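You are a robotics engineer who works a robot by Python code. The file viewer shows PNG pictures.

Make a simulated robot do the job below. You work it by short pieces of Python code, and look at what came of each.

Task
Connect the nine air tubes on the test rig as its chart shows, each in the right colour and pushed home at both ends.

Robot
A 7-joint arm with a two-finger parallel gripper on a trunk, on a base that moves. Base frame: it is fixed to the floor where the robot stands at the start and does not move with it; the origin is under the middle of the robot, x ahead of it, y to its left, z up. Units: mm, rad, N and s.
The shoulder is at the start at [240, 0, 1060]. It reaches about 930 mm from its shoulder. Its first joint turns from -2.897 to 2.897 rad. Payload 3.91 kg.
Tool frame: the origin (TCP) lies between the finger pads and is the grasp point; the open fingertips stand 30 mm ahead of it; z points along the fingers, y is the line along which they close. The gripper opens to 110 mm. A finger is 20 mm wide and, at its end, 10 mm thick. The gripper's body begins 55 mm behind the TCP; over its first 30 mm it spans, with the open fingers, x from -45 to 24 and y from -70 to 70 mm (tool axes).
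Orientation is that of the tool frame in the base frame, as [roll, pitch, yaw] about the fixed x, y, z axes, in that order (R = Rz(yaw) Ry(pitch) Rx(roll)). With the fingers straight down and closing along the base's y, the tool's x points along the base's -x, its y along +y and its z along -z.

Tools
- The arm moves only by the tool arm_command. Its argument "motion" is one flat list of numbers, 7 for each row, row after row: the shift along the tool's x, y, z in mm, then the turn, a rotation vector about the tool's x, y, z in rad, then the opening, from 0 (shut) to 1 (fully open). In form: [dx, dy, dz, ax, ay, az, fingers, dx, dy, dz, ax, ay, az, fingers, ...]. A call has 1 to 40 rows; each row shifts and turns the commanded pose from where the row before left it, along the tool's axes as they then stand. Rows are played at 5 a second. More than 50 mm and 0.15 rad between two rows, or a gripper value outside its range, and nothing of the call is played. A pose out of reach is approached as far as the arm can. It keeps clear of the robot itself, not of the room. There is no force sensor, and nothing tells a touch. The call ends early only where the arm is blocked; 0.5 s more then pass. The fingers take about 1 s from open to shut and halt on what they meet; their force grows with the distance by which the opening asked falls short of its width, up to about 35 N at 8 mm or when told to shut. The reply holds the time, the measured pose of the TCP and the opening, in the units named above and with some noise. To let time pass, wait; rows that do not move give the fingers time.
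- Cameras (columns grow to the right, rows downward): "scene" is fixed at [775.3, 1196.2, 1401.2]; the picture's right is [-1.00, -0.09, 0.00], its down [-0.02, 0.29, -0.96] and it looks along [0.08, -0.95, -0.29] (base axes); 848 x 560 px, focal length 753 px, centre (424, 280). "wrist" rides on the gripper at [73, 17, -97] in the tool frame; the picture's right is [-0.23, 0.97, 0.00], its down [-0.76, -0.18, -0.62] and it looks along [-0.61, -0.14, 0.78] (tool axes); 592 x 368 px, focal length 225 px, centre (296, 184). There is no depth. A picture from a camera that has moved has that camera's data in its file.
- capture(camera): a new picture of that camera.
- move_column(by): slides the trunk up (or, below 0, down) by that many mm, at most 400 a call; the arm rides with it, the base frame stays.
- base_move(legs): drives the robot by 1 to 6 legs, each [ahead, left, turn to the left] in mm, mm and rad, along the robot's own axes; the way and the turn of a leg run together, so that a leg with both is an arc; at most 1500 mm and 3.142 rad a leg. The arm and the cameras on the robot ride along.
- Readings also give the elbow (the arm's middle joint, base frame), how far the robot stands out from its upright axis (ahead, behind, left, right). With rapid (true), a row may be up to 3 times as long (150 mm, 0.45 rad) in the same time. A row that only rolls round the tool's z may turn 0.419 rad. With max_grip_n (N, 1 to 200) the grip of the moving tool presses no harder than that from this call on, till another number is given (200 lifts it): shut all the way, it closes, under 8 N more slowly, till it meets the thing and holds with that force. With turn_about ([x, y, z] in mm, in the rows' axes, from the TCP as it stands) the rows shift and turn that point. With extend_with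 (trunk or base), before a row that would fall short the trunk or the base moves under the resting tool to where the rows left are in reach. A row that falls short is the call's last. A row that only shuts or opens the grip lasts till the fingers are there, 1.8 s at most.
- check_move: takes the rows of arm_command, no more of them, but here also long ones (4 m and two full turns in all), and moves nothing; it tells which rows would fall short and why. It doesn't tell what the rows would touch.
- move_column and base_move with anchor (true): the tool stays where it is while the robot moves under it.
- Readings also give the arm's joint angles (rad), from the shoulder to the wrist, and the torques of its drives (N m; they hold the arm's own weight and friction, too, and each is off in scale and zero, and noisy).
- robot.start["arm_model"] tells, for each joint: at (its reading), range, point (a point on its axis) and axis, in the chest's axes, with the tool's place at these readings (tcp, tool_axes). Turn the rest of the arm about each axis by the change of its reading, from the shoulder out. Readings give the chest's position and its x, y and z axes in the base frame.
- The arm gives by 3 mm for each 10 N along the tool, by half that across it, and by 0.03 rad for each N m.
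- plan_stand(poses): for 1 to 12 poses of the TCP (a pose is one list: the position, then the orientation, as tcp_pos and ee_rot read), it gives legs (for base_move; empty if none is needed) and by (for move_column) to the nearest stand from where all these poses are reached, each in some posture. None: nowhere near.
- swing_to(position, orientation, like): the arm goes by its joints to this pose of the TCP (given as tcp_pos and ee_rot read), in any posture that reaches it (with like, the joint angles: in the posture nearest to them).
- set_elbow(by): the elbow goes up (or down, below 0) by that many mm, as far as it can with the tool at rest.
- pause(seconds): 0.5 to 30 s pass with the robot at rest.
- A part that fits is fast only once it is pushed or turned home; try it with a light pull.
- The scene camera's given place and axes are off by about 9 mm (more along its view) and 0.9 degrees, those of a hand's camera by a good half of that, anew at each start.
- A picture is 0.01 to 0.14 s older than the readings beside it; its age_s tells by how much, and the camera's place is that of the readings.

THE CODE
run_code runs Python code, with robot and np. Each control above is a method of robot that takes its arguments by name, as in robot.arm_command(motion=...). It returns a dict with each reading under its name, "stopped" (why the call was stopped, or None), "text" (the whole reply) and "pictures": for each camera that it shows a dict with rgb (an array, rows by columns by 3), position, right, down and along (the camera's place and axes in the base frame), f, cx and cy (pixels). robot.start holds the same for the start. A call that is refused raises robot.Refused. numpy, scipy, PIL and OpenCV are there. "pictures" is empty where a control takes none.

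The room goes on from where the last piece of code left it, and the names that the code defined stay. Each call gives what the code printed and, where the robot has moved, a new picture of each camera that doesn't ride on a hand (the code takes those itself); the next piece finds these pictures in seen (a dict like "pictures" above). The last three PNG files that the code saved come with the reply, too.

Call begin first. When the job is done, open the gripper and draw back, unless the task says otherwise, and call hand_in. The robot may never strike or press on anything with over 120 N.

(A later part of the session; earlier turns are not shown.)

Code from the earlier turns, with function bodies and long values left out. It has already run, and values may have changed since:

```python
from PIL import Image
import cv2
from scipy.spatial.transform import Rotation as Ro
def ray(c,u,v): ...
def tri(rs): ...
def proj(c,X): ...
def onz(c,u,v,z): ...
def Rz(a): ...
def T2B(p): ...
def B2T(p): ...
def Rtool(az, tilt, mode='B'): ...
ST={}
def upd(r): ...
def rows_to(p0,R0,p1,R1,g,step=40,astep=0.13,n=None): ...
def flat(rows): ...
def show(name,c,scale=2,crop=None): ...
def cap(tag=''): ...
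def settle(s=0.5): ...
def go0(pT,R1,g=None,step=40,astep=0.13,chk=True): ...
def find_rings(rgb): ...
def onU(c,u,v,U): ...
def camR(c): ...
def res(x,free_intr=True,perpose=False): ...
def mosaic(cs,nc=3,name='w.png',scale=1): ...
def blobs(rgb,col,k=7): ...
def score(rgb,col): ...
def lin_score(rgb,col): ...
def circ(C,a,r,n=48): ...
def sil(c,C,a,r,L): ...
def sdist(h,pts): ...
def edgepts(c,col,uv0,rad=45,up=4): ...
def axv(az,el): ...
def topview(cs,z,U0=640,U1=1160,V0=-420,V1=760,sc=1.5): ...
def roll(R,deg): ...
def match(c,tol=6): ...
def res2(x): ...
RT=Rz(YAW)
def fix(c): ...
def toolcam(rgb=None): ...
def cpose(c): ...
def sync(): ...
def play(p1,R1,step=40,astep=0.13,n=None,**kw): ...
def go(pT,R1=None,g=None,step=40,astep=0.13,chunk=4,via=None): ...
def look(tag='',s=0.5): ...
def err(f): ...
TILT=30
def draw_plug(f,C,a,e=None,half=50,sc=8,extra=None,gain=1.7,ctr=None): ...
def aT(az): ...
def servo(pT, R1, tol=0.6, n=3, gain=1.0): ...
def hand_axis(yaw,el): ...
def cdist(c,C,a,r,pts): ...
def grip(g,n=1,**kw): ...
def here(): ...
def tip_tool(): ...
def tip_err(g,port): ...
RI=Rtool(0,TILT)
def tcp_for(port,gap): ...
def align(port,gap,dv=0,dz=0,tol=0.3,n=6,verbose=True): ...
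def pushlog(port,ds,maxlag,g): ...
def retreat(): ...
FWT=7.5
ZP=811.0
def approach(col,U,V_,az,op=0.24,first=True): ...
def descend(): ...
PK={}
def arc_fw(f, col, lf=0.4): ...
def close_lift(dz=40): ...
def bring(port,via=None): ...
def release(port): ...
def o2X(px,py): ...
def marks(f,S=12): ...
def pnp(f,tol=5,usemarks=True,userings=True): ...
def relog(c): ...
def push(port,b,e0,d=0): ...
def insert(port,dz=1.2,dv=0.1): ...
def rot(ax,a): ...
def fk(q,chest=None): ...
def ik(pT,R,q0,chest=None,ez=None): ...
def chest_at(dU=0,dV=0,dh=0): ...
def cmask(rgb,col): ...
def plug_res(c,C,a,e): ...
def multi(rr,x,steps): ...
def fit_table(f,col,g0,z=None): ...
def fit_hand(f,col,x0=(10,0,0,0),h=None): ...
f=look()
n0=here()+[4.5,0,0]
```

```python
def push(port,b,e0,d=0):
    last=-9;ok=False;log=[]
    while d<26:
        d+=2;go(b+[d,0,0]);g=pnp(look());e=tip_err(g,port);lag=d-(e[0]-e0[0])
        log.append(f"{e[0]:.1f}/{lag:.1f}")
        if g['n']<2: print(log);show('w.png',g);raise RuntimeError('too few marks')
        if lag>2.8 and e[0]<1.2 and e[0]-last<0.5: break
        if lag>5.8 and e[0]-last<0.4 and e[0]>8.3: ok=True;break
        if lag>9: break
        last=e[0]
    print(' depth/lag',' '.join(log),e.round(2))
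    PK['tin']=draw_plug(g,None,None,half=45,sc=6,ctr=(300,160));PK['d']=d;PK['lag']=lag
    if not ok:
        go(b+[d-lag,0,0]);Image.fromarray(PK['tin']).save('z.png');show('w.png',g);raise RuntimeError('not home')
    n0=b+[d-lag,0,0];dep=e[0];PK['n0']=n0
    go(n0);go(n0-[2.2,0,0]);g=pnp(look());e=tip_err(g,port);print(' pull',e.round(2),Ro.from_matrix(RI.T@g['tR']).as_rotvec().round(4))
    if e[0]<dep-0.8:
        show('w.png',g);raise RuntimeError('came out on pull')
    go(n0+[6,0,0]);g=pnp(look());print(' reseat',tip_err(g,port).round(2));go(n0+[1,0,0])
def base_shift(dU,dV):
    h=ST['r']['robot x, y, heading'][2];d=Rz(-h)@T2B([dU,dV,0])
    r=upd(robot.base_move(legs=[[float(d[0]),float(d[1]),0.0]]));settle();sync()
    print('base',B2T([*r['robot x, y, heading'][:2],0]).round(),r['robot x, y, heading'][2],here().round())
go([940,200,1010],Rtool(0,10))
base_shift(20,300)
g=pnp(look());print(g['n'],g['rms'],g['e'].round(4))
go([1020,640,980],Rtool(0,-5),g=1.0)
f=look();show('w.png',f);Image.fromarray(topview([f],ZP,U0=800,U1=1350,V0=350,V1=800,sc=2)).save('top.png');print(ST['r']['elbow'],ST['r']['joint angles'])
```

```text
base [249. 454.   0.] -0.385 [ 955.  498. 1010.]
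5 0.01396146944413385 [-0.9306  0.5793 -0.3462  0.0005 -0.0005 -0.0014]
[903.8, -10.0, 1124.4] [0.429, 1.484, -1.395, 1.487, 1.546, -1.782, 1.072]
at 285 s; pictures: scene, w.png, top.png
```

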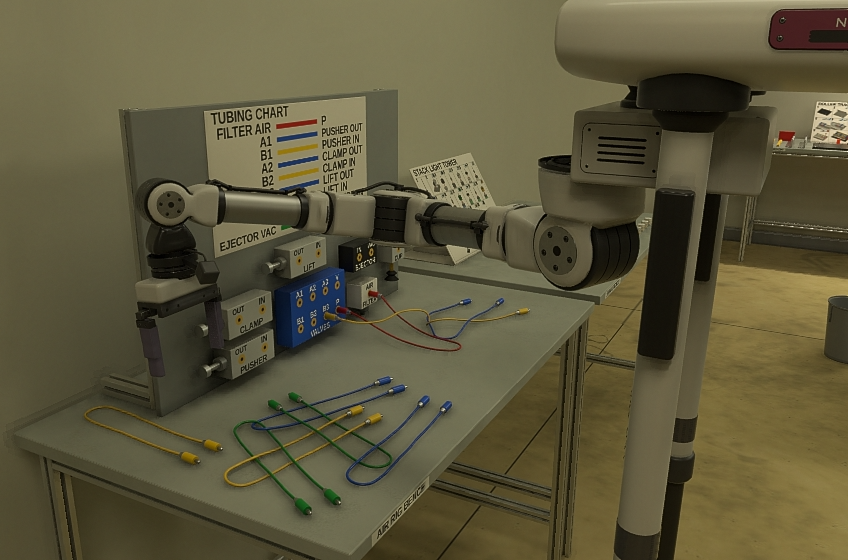

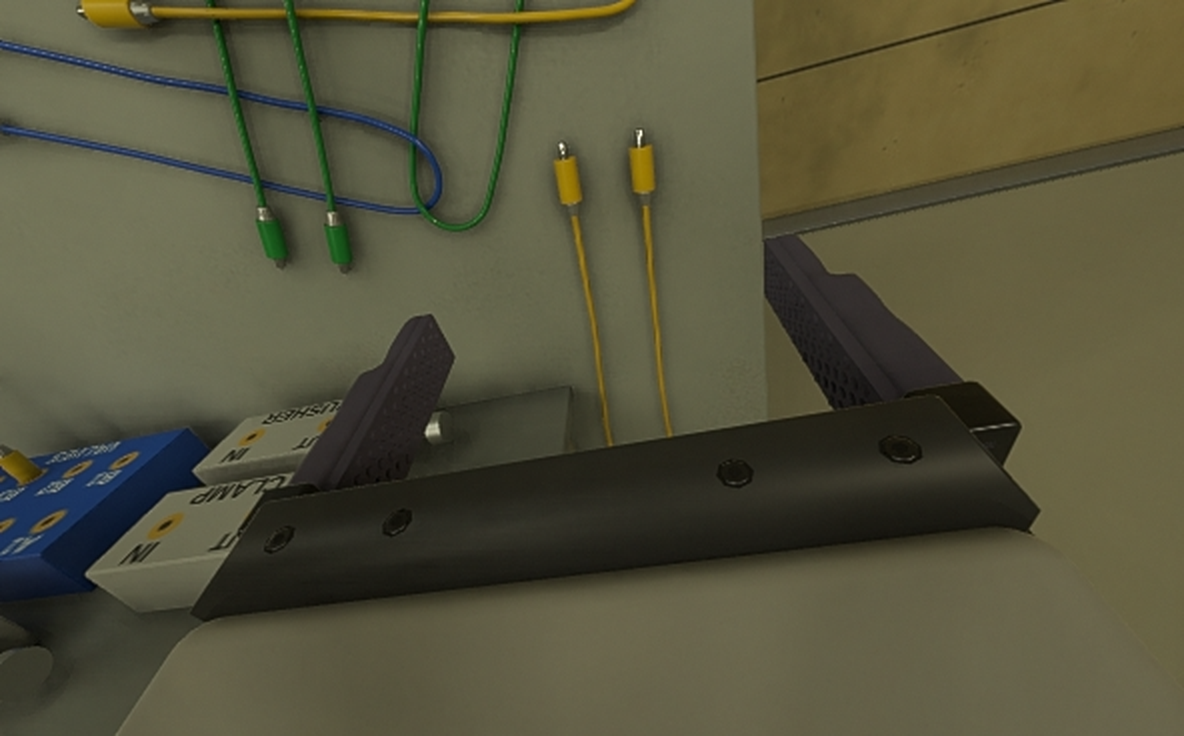

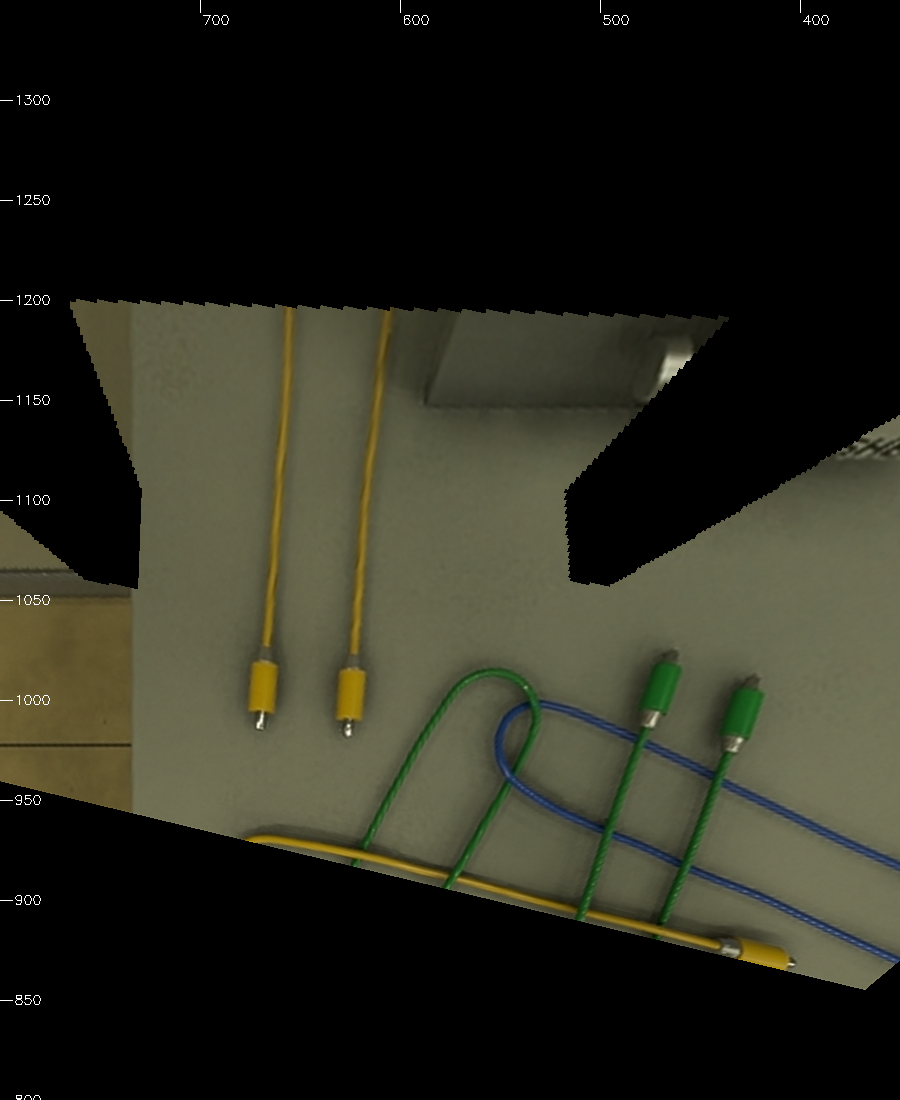

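```python
def pick_top(col,U,V_,az,haz,op=0.24,close=True):
    off=haz-az;C=np.array([U,V_],float)
    go([*C,880],Rtool(haz,0),g=op,step=30);f=look();em=err(f)[0];x,e,q=fit_table(f,col,[*C,az]);print(' hover',x.round(1),round(q,2),ST['r']['joint angles'],ST['r']['elbow'])
    tl=[draw_plug(f,T2B([x[0],x[1],ZP]),axv(x[2],0),e,half=50,sc=6)]
    if np.linalg.norm(x[:2]-C)>22 or q<0.35 or abs(x[2]-az)>30:
        Image.fromarray(tl[0]).save('z.png');show('w.png',f);raise RuntimeError('plug not as expected')
    go(np.r_[x[:2],850]-em*[1,1,0],Rtool(x[2]+off,0),step=15);f=look();e2=err(f)[0];x2,e,q=fit_table(f,col,x);print(' low',x2.round(1),round(q,2))
    tl.append(draw_plug(f,T2B([x2[0],x2[1],ZP]),axv(x2[2],0),e,half=50,sc=6));x=(x+x2)/2;em=(em+e2)/2
    go(np.r_[x[:2],829.8]-em-1.2*aT(x[2]+off+180),Rtool(x[2]+off,0),step=10);f=look()
    tl.append(draw_plug(f,None,None,half=50,sc=6,ctr=(292,135)));PK.update(off=off,col=col,haz=x[2]+off)
    if close:
        grip(0.14);grip(0.0,max_grip_n=10);grip(0.0,max_grip_n=200);settle();print(' opening',ST['r']['opening'])
        go(here()+[0,0,45],step=15);f=look();tl.append(draw_plug(f,None,None,half=50,sc=6,ctr=(292,135)))
    Image.fromarray(np.hstack(tl)).save('z.png');show('w.png',f)
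def put_down(U,V_,haz):
    go([U,V_,860],Rtool(haz,0),step=22,astep=0.11);f=look();ez=err(f)[0][2]
    go([U,V_,829.8-ez],step=10);settle();grip(0.16);grip(0.24,2);go([U,V_,880],step=15)
pick_top('y',1003,624,175,-5)
```

```text
hover [1009.7  789.6  175.8    0. ] 0.08 [0.536, 1.36, -1.539, 1.644, 1.361, -1.621, 1.208] [873.6, -31.1, 1078.0]
Traceback (most recent call last):
  File "code48", line 18, in <module>
    pick_top('y',1003,624,175,-5)
    ~~~~~~~~^^^^^^^^^^^^^^^^^^^^^
  File "code48", line 6, in pick_top
    Image.fromarray(tl[0]).save('z.png');show('w.png',f);raise RuntimeError('plug not as expected')
                                                         ^^^^^^^^^^^^^^^^^^^^^^^^^^^^^^^^^^^^^^^^^^
RuntimeError: plug not as expected
at 287 s; pictures: scene, z.png, w.png
```

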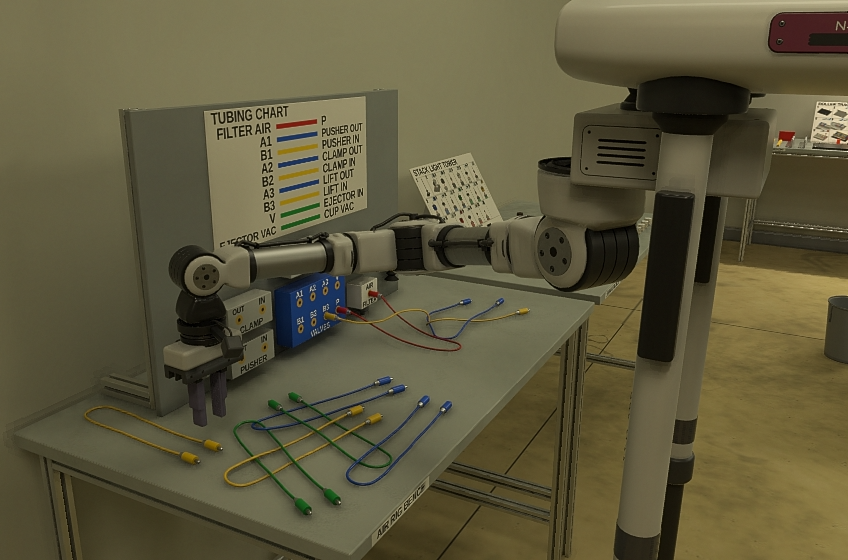

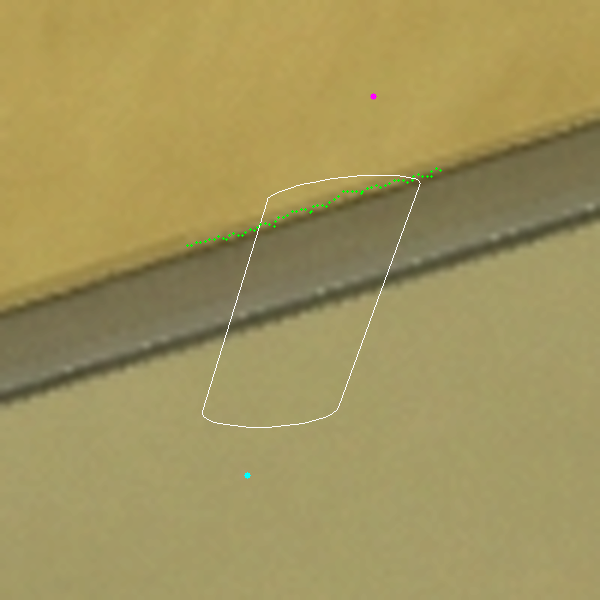

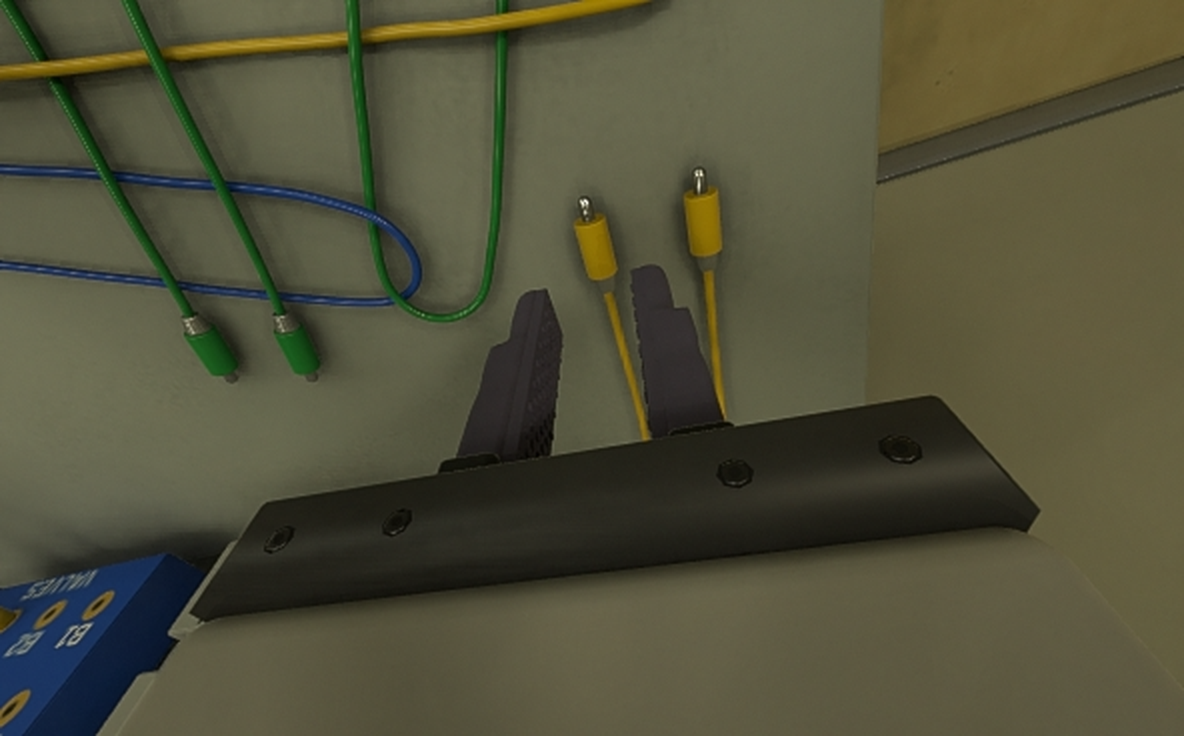

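```python
def fit_table(f,col,g0,z=None):
    z=ZP if z is None else z;x=np.array(g0[:3],float)
    m=cmask(f['rgb'],col).astype(np.uint8);dt=cv2.distanceTransform(m,cv2.DIST_L2,5);uv=proj(f,T2B([x[0],x[1],z]))
    yy,xx=np.mgrid[:m.shape[0],:m.shape[1]];dd=np.hypot(xx-uv[0],yy-uv[1]);w=np.where((dd<35)&(dt<14),dt-0.12*dd,-99);iy,ix=np.unravel_index(w.argmax(),w.shape)
    x[:2]=B2T(onz(f,ix+.5,iy+.5,z))[:2];e=edgepts(f,col,(ix,iy),rad=42)
    rr=lambda x:plug_res(f,T2B([x[0],x[1],z]),axv(x[2],0),e)
    x=multi(rr,x,[np.r_[aT(x[2])[:2]*s,0] for s in (0,-4,-8,4)])
    return np.r_[x,0],e,(np.abs(rr(x))<0.59).mean()
pick_top('y',1003,624,175,-5)
```

```text
hover [1000.5  625.3  175.1    0. ] 0.83 [0.536, 1.36, -1.539, 1.644, 1.361, -1.621, 1.208] [873.6, -31.1, 1078.0]
 low [1002.   626.1  176.3    0. ] 0.52
 opening 11.4
at 294 s; pictures: scene, w.png
```

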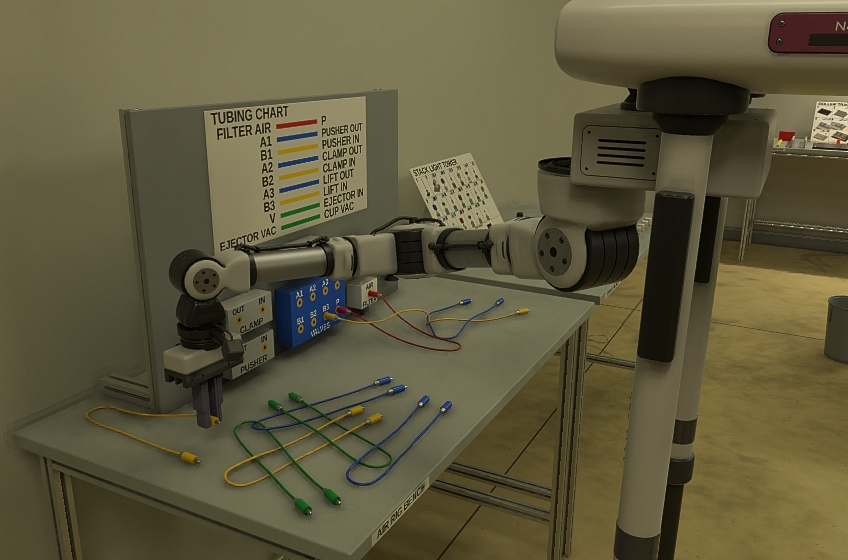

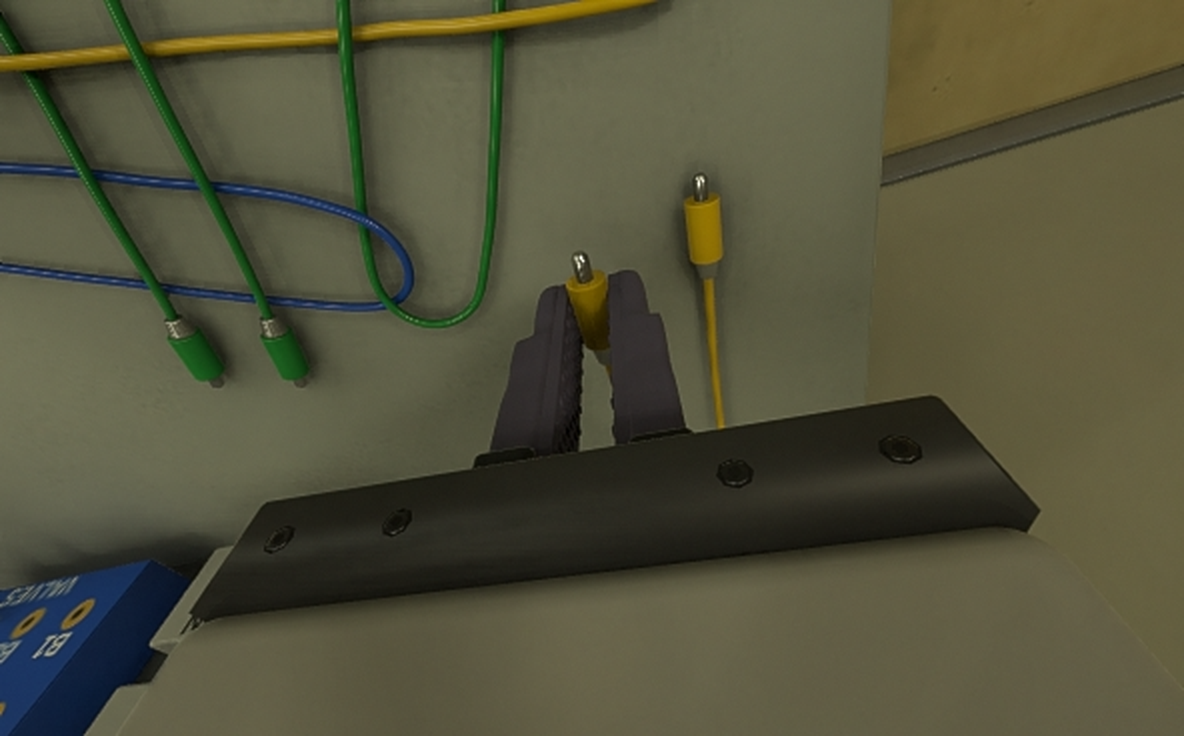

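```python
go([820,600,885],Rtool(10,0),step=20)
go([860,440,890],Rtool(70,0),step=20,astep=0.1);print(ST['r']['elbow'],ST['r']['joint angles'])
put_down(985,320,125);print(ST['r']['elbow'],ST['r']['joint angles'])
go([960,420,1000],Rtool(0,-10))
f=look();show('w.png',f)
```

```text
[662.1, -130.9, 1112.7] [1.204, 1.471, -1.689, 2.248, 1.422, -1.543, -0.15]
[670.8, -130.2, 1124.5] [1.166, 1.511, -1.691, 1.74, 1.489, -1.468, -1.581]
at 316 s; pictures: scene, w.png
```

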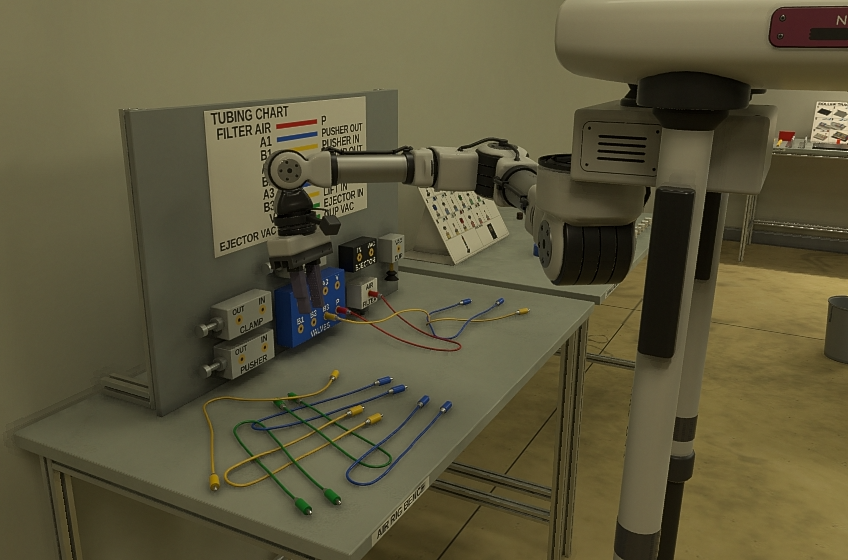

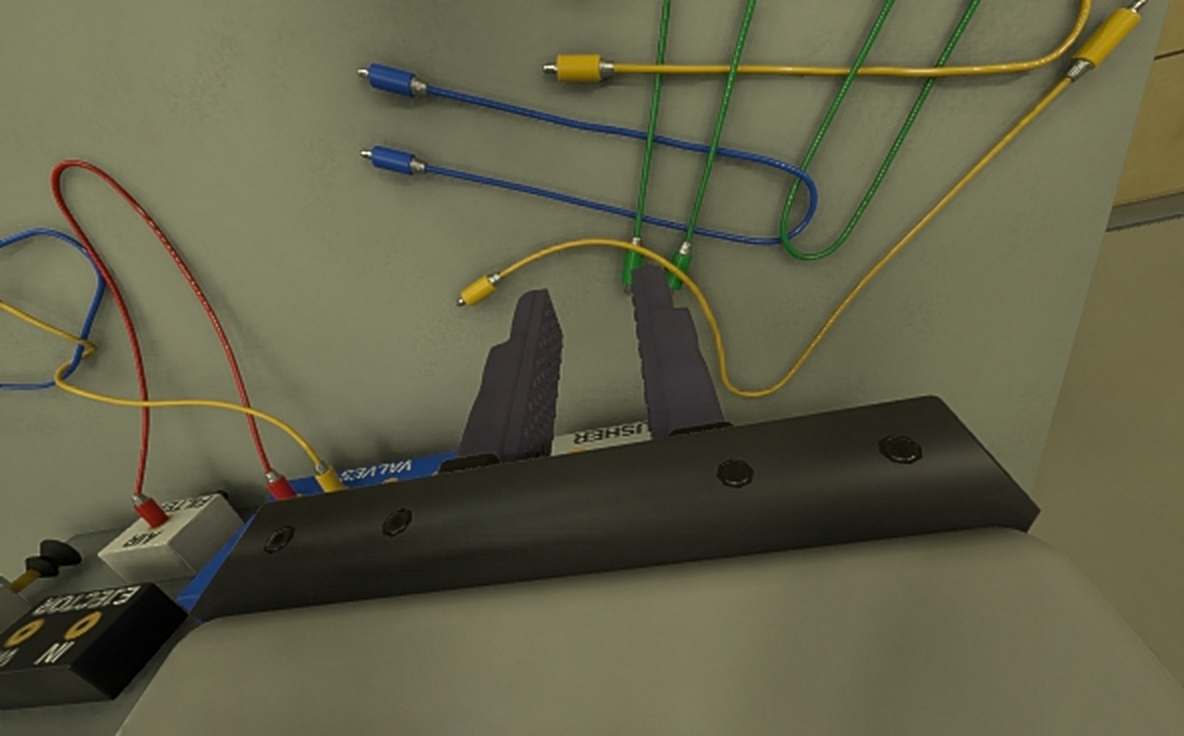

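```python
def locate(f,col,uv,az):
    p=B2T(onz(f,uv[0],uv[1],ZP));x,e,q=fit_table(f,col,[p[0],p[1],az]);print(col,x.round(1),round(q,2));return x
x=locate(f,'y',(239,145),-55);locate(f,'y',(556,20),150)
go([960,330,930],Rtool(x[2],20))
approach('y',*x[:3]);descend()
```

```text
y [983.8 318.6 -70.9   0. ] 0.85
y [926.6 701.9 136.6   0. ] 0.83
 hover [984.3 320.5 -73.    0. ] 0.61 [1.023, 1.637, -1.881, 1.927, 1.098, -1.567, 2.227] [724.7, -124.5, 1170.5]
 low [984.3 321.5 -71.9   0. ] 0.58 [ 0.7  -0.56  1.15]
 near [8.22 0.09 1.71 0.  ] 0.55 [ 0.56 -1.4   1.54]
 down [5.84 0.1  2.01 0.  ] 0.58 (array([ 0.27, -1.77,  2.35]), array([-0.0017, -0.0034, -0.0032]))
at 325 s; pictures: scene, z.png, w.png
```

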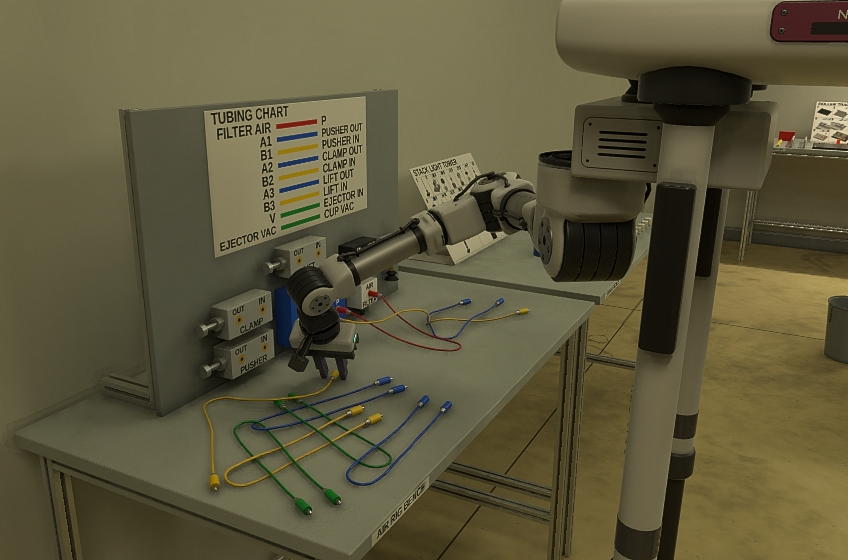

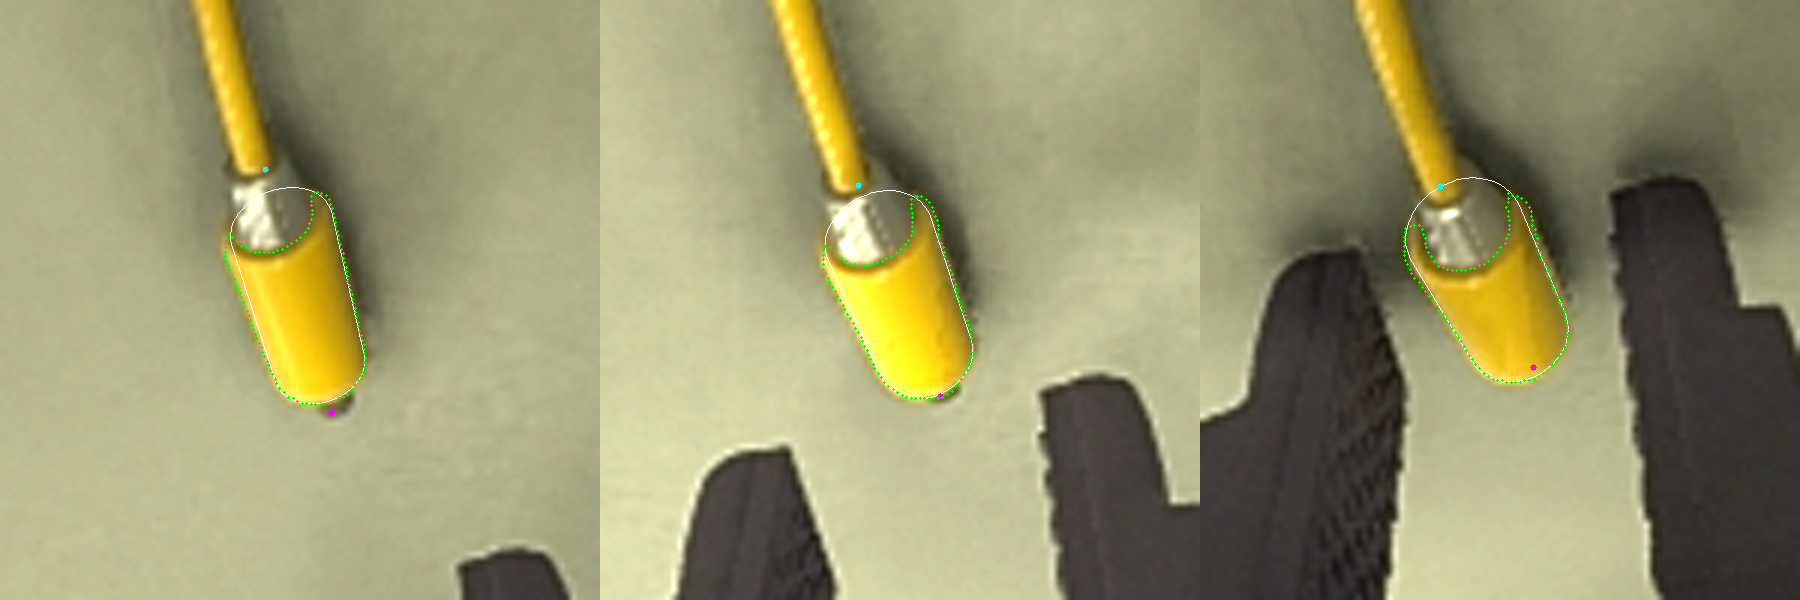

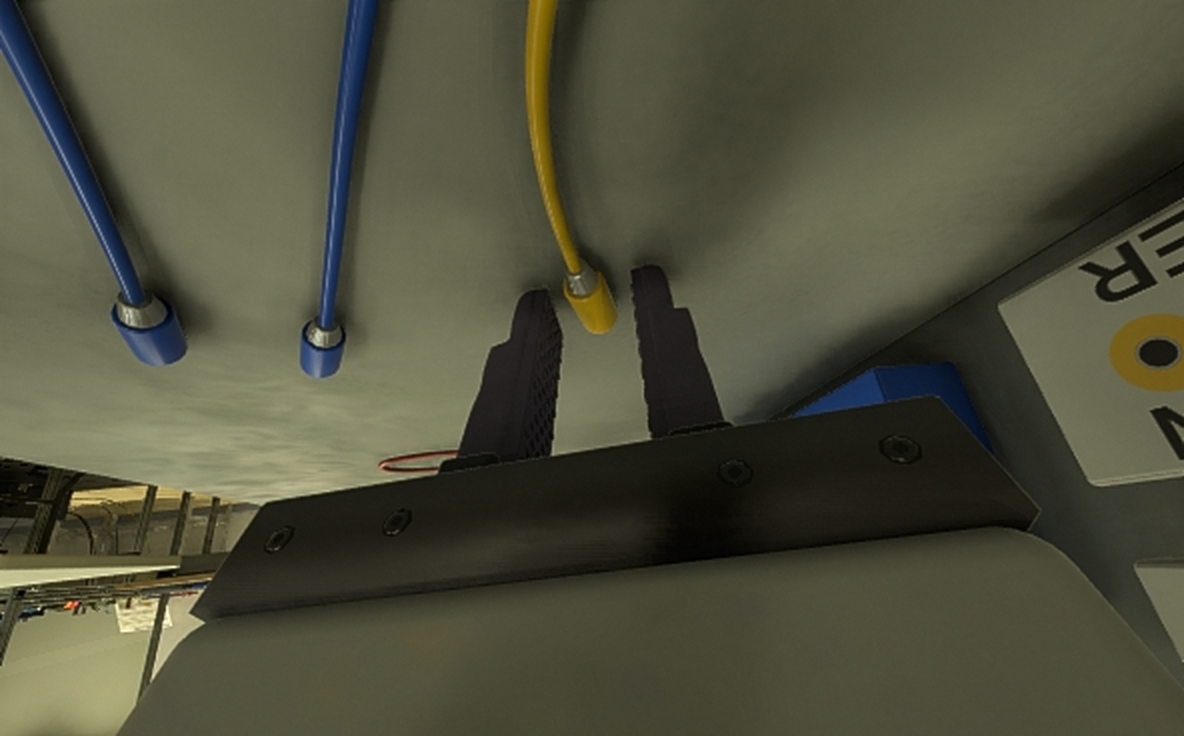

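```python
def refine():
    col=PK['col'];az=PK['az']
    for it in range(2):
        xh=PK['xh']
        if abs(xh[0]-7.9)<1.4 and abs(xh[1]-0.3)<1.0:break
        p=here().copy();d=aT(az)*(xh[0]-7.9)+aT(az+90)*(xh[1]-0.3)
        go(p+[0,0,4]);go(p+d+[0,0,4]);go(p+d,step=4);f=look()
        xh,e,q,Ch,ah=fit_hand(f,col,x0=(FWT,0,0,0));print(' refine',xh.round(2),round(q,2));PK['xh']=xh;PK['f']=f
refine();close_lift(50)
g=bring('B1',via=[([990,270,885],-25)])
```

```text
refine [8.33 0.67 1.93 0.  ] 0.62
 arc 7.81 8.49 8.68 opening 11.6
 bring 37 0.062 ['PU_OUT', 'PU_IN', 'EJ_IN'] [-11.5   -0.07   0.53] [637.1, -135.0, 1171.4] [1.26, 1.644, -1.901, 1.728, 1.265, -0.784, 0.653]
at 337 s; pictures: scene, z.png, w.png
```

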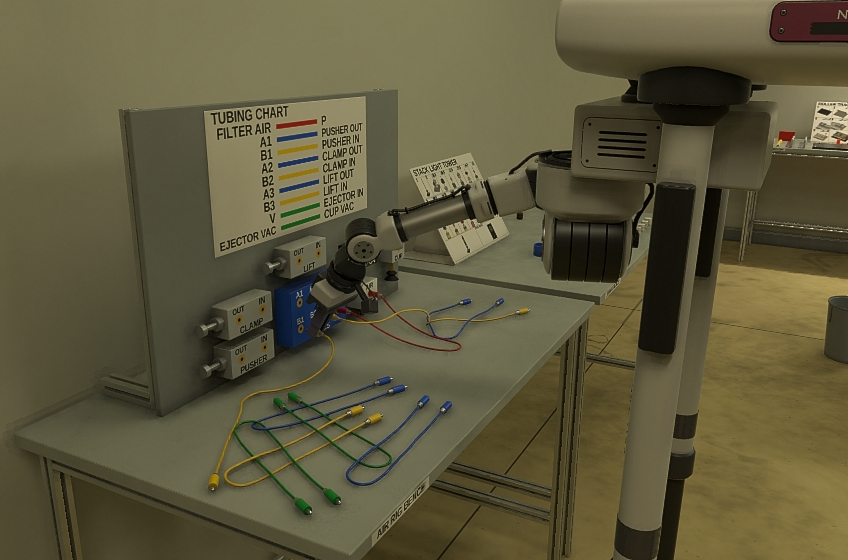

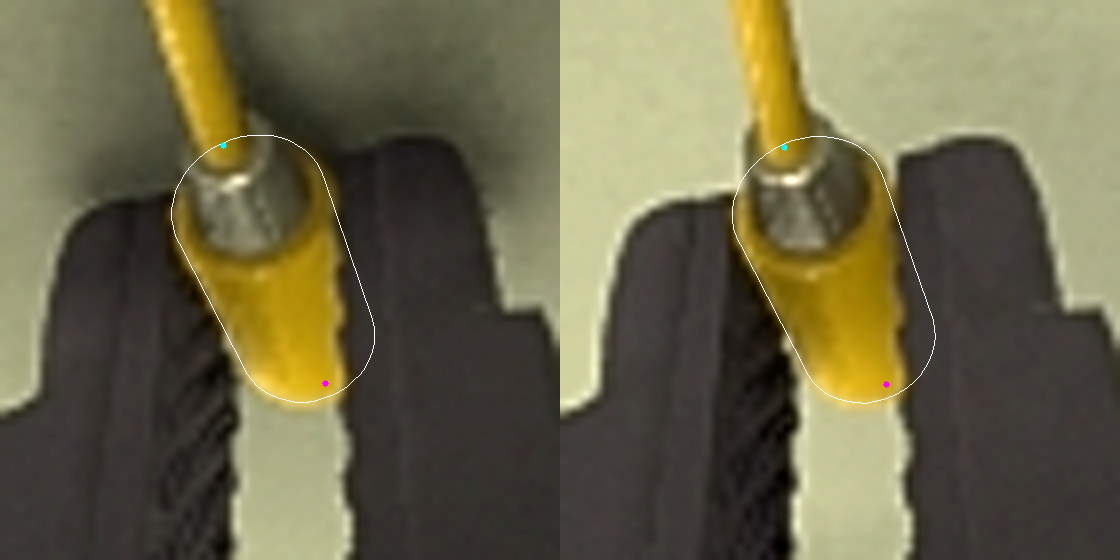

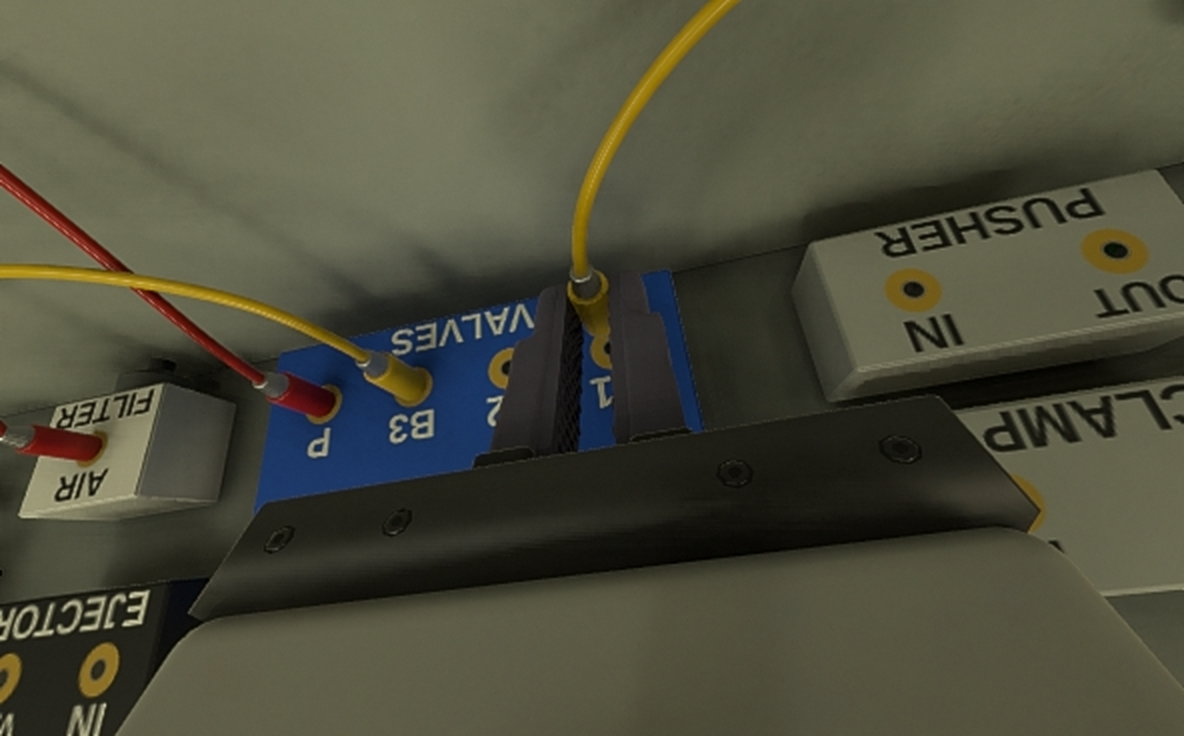

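```python
insert('B1',dz=1.4);release('B1')
go([950,400,960],Rtool(0,10));go([920,660,960],Rtool(0,-10));f=look();show('w.png',f)
```

```text
start [-2.82 -0.08  1.35] 34
 depth/lag -1.4/0.6 0.6/0.6 1.8/1.4 2.9/2.3 4.1/3.1 5.0/4.2 6.0/5.2 9.1/4.1 9.9/5.2 10.0/7.2 [9.97 0.09 1.88]
 pull [9.78 0.11 2.02] [-0.0004 -0.0109 -0.0027]
 reseat [9.92 0.08 1.9 ]
at 361 s; pictures: scene, z.png, w.png
```

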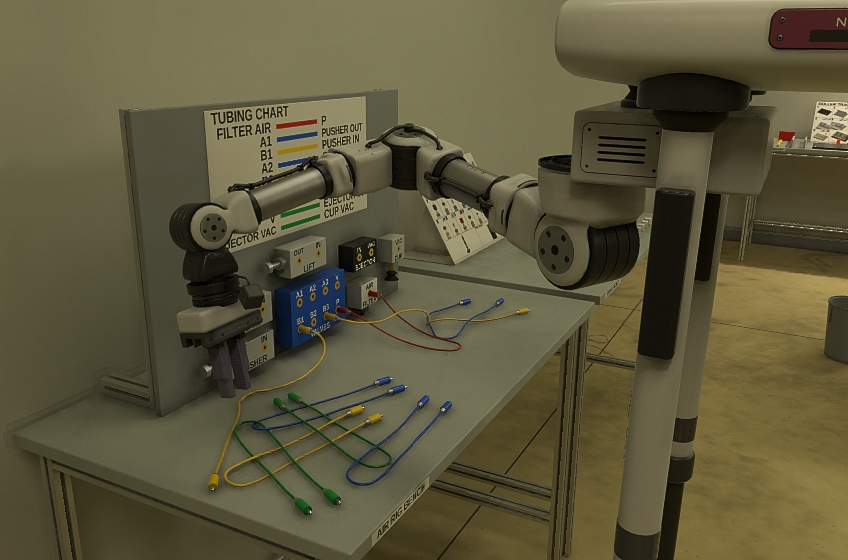

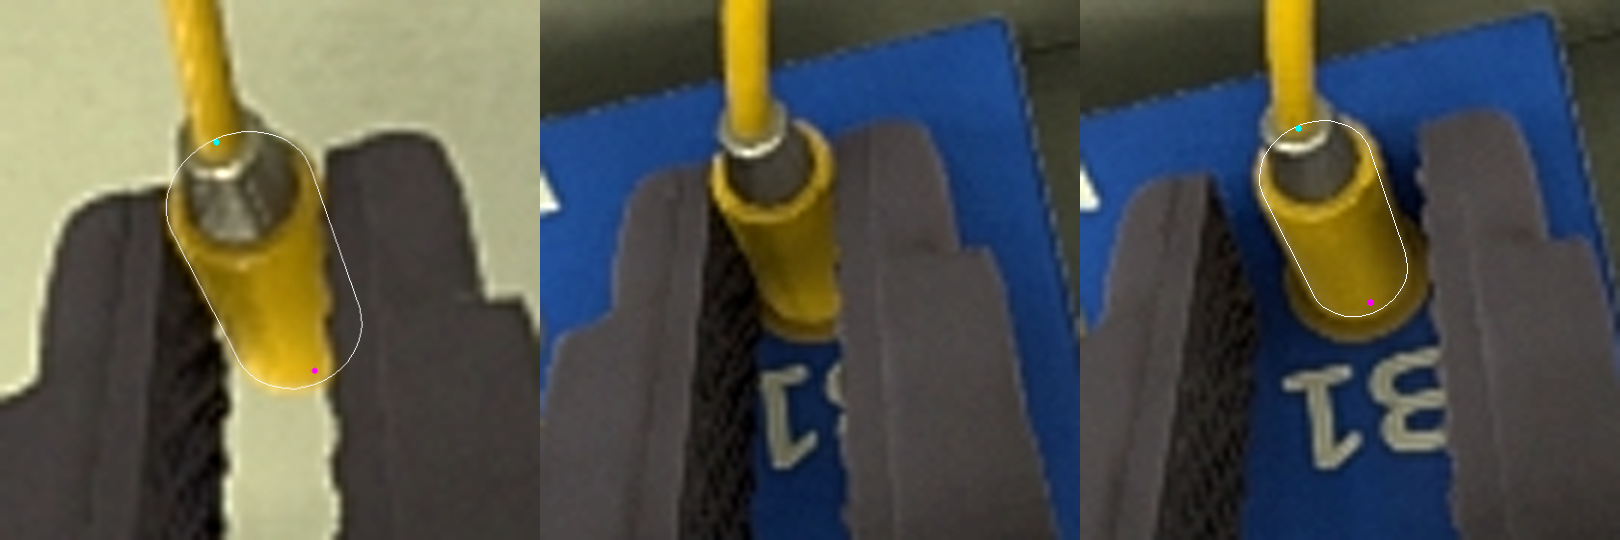

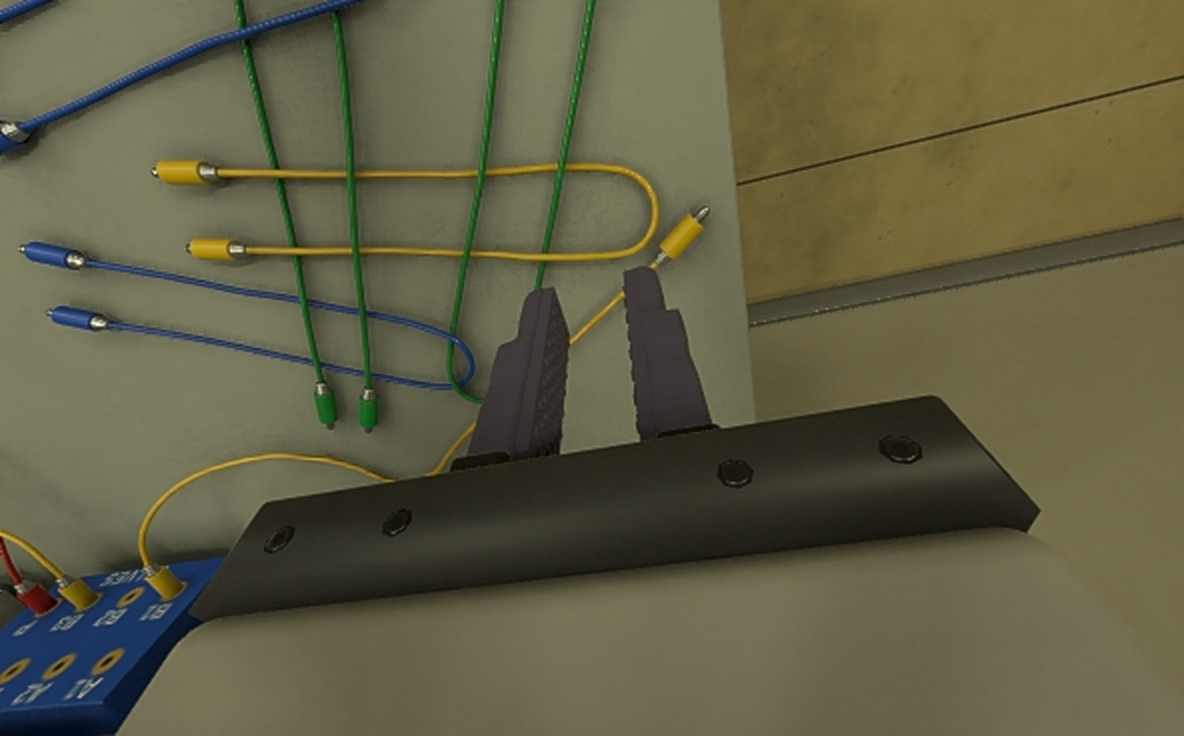

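```python
x=locate(f,'y',(341,118),135)
for q7 in (-1.5,):
    qq,e,pts=ik([x[0],x[1],831],Rtool(x[2],TILT),[0.3,1.5,-1.7,1.4,1.8,-1.4,q7]);print(qq.round(2),e,B2T(pts[3]).round())
def footprint(f,C,az,op=26,half=45,sc=8,tilt=True):
    im=topview_local(f,C,half,sc)
    P_=lambda p:(int((C[1]+half-p[1])*sc),int((C[0]+half-p[0])*sc))
    for s in (-1,1):
        al=(-11.5,0) if tilt else (-10,10)
        q=[np.r_[C[:2],0]+a*aT(az)+s*l*aT(az+90) for a,l in [(al[0],op/2),(al[1],op/2),(al[1],op/2+10),(al[0],op/2+10)]]
        cv2.polylines(im,[np.array([P_(p) for p in q],np.int32)],True,(255,255,255),1)
    return im
def topview_local(f,C,half,sc,z=808.5):
    U,V_=np.mgrid[C[0]+half:C[0]-half:-1/sc,C[1]+half:C[1]-half:-1/sc];X=np.stack([U,V_,0*U+z],-1)@RT.T
    uv=proj(f,X).astype(np.float32)-0.5
    return np.clip(cv2.remap(f['rgb'],uv[...,0],uv[...,1],cv2.INTER_CUBIC)*1.5,0,255).astype(np.uint8)
go([945,690,900],Rtool(0,-15));f=look();x=fit_table(f,'y',x)[0];print(x)
Image.fromarray(footprint(f,x,x[2],op=19)).save('z.png')
```

```text
y [929.  701.  126.4   0. ] 0.9
[ 0.51  1.54 -1.91  1.64  2.05 -1.02 -1.27] 1.90514834914549e-13 [ 825.  321. 1130.]
[928.68364694 701.74293535 126.65459094   0.        ]
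at 362 s; pictures: scene, z.png
```

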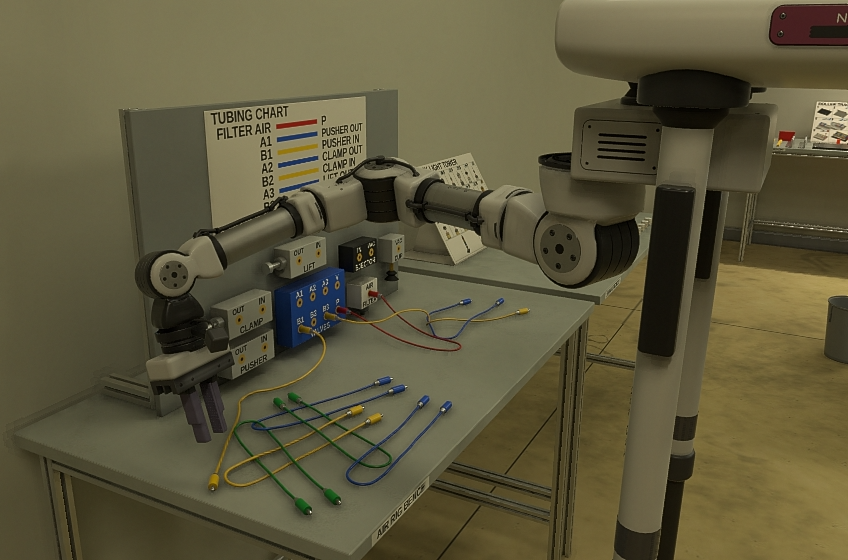

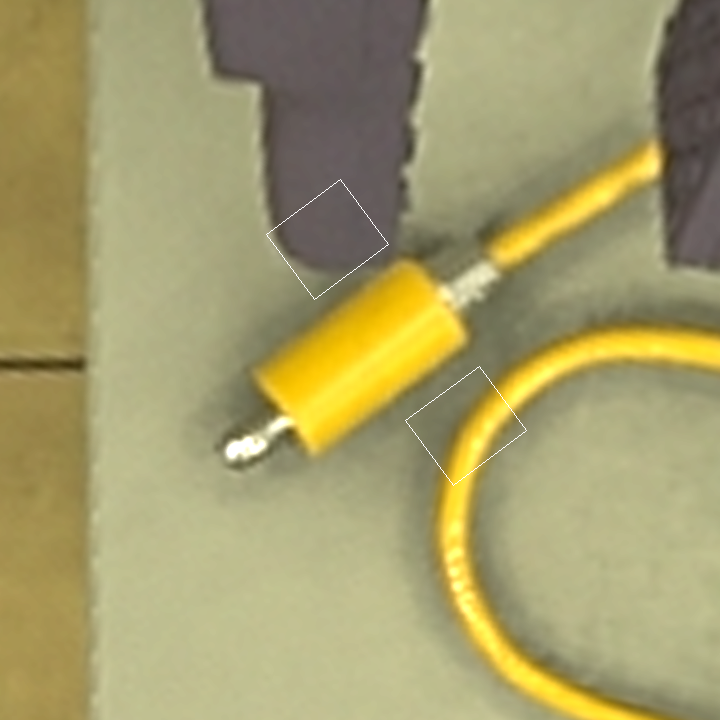

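```python
go([930,656,870],Rtool(90,0),g=0.11);f=look();em=err(f)[0];print(em,ST['r']['opening'])
go(np.array([929.5,656,845])-em*[1,1,0],step=12);f=look();em=(em+err(f)[0])/2;show('w.png',f,4,(200,60,400,220))
Image.fromarray(topview_local(f,[930,665],45,8)).save('z.png');print(em)
```

```text
[ 1.3  -1.47  0.28] 11.5
[ 0.82  -2.015  1.28 ]
at 368 s; pictures: scene, w.png, z.png
```

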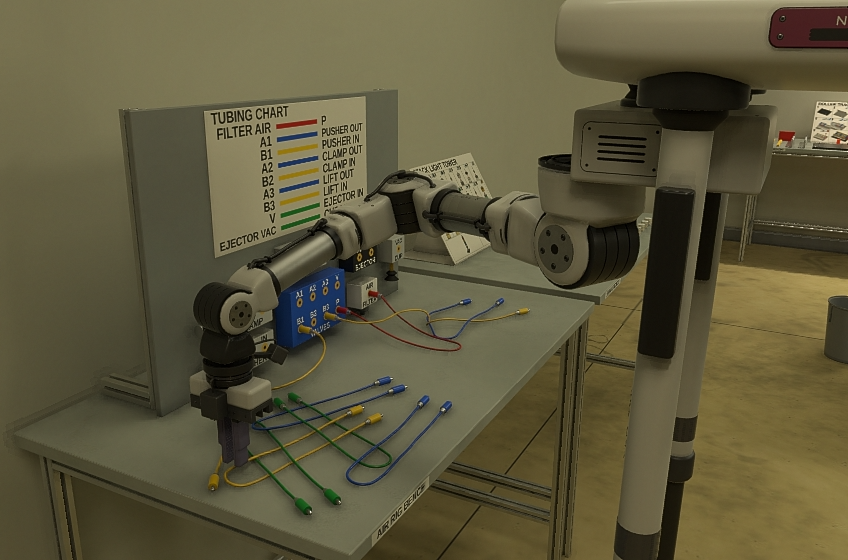

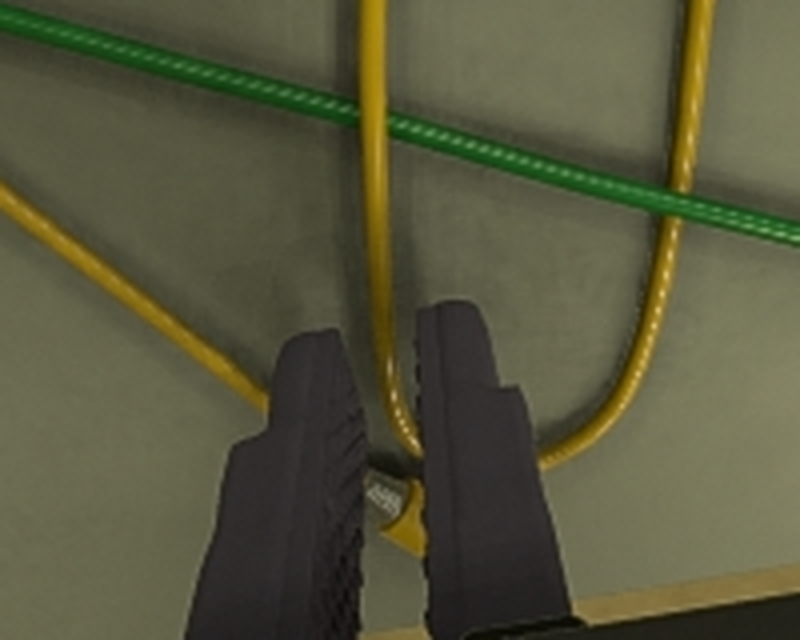

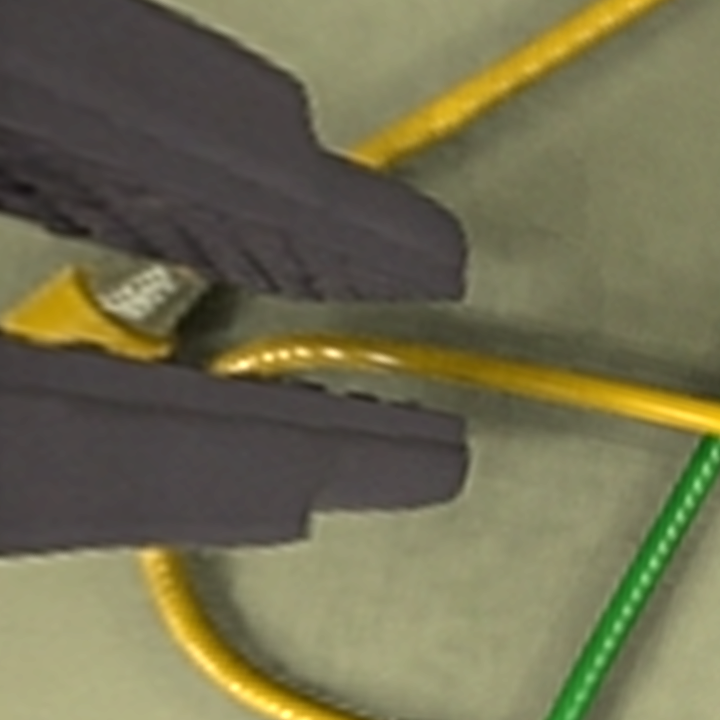

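```python
go(np.array([929.5,656,829.9])-em,step=8)
go(here()+[-26,-4,0],step=6);settle()
go(here()+[3,0,0]);go(here()+[0,0,35],step=12)
f=look();x=fit_table(f,'y',x)[0];print(x)
go([915,715,885],Rtool(x[2],15),g=0.24);f=look();x=fit_table(f,'y',x)[0];print(x)
Image.fromarray(footprint(f,x,x[2],op=24)).save('z.png');show('w.png',f)
```

```text
[913.97815014 687.12534939 122.18293765   0.        ]
[912.1497176  687.44109222 118.33836454   0.        ]
at 376 s; pictures: scene, z.png, w.png
```

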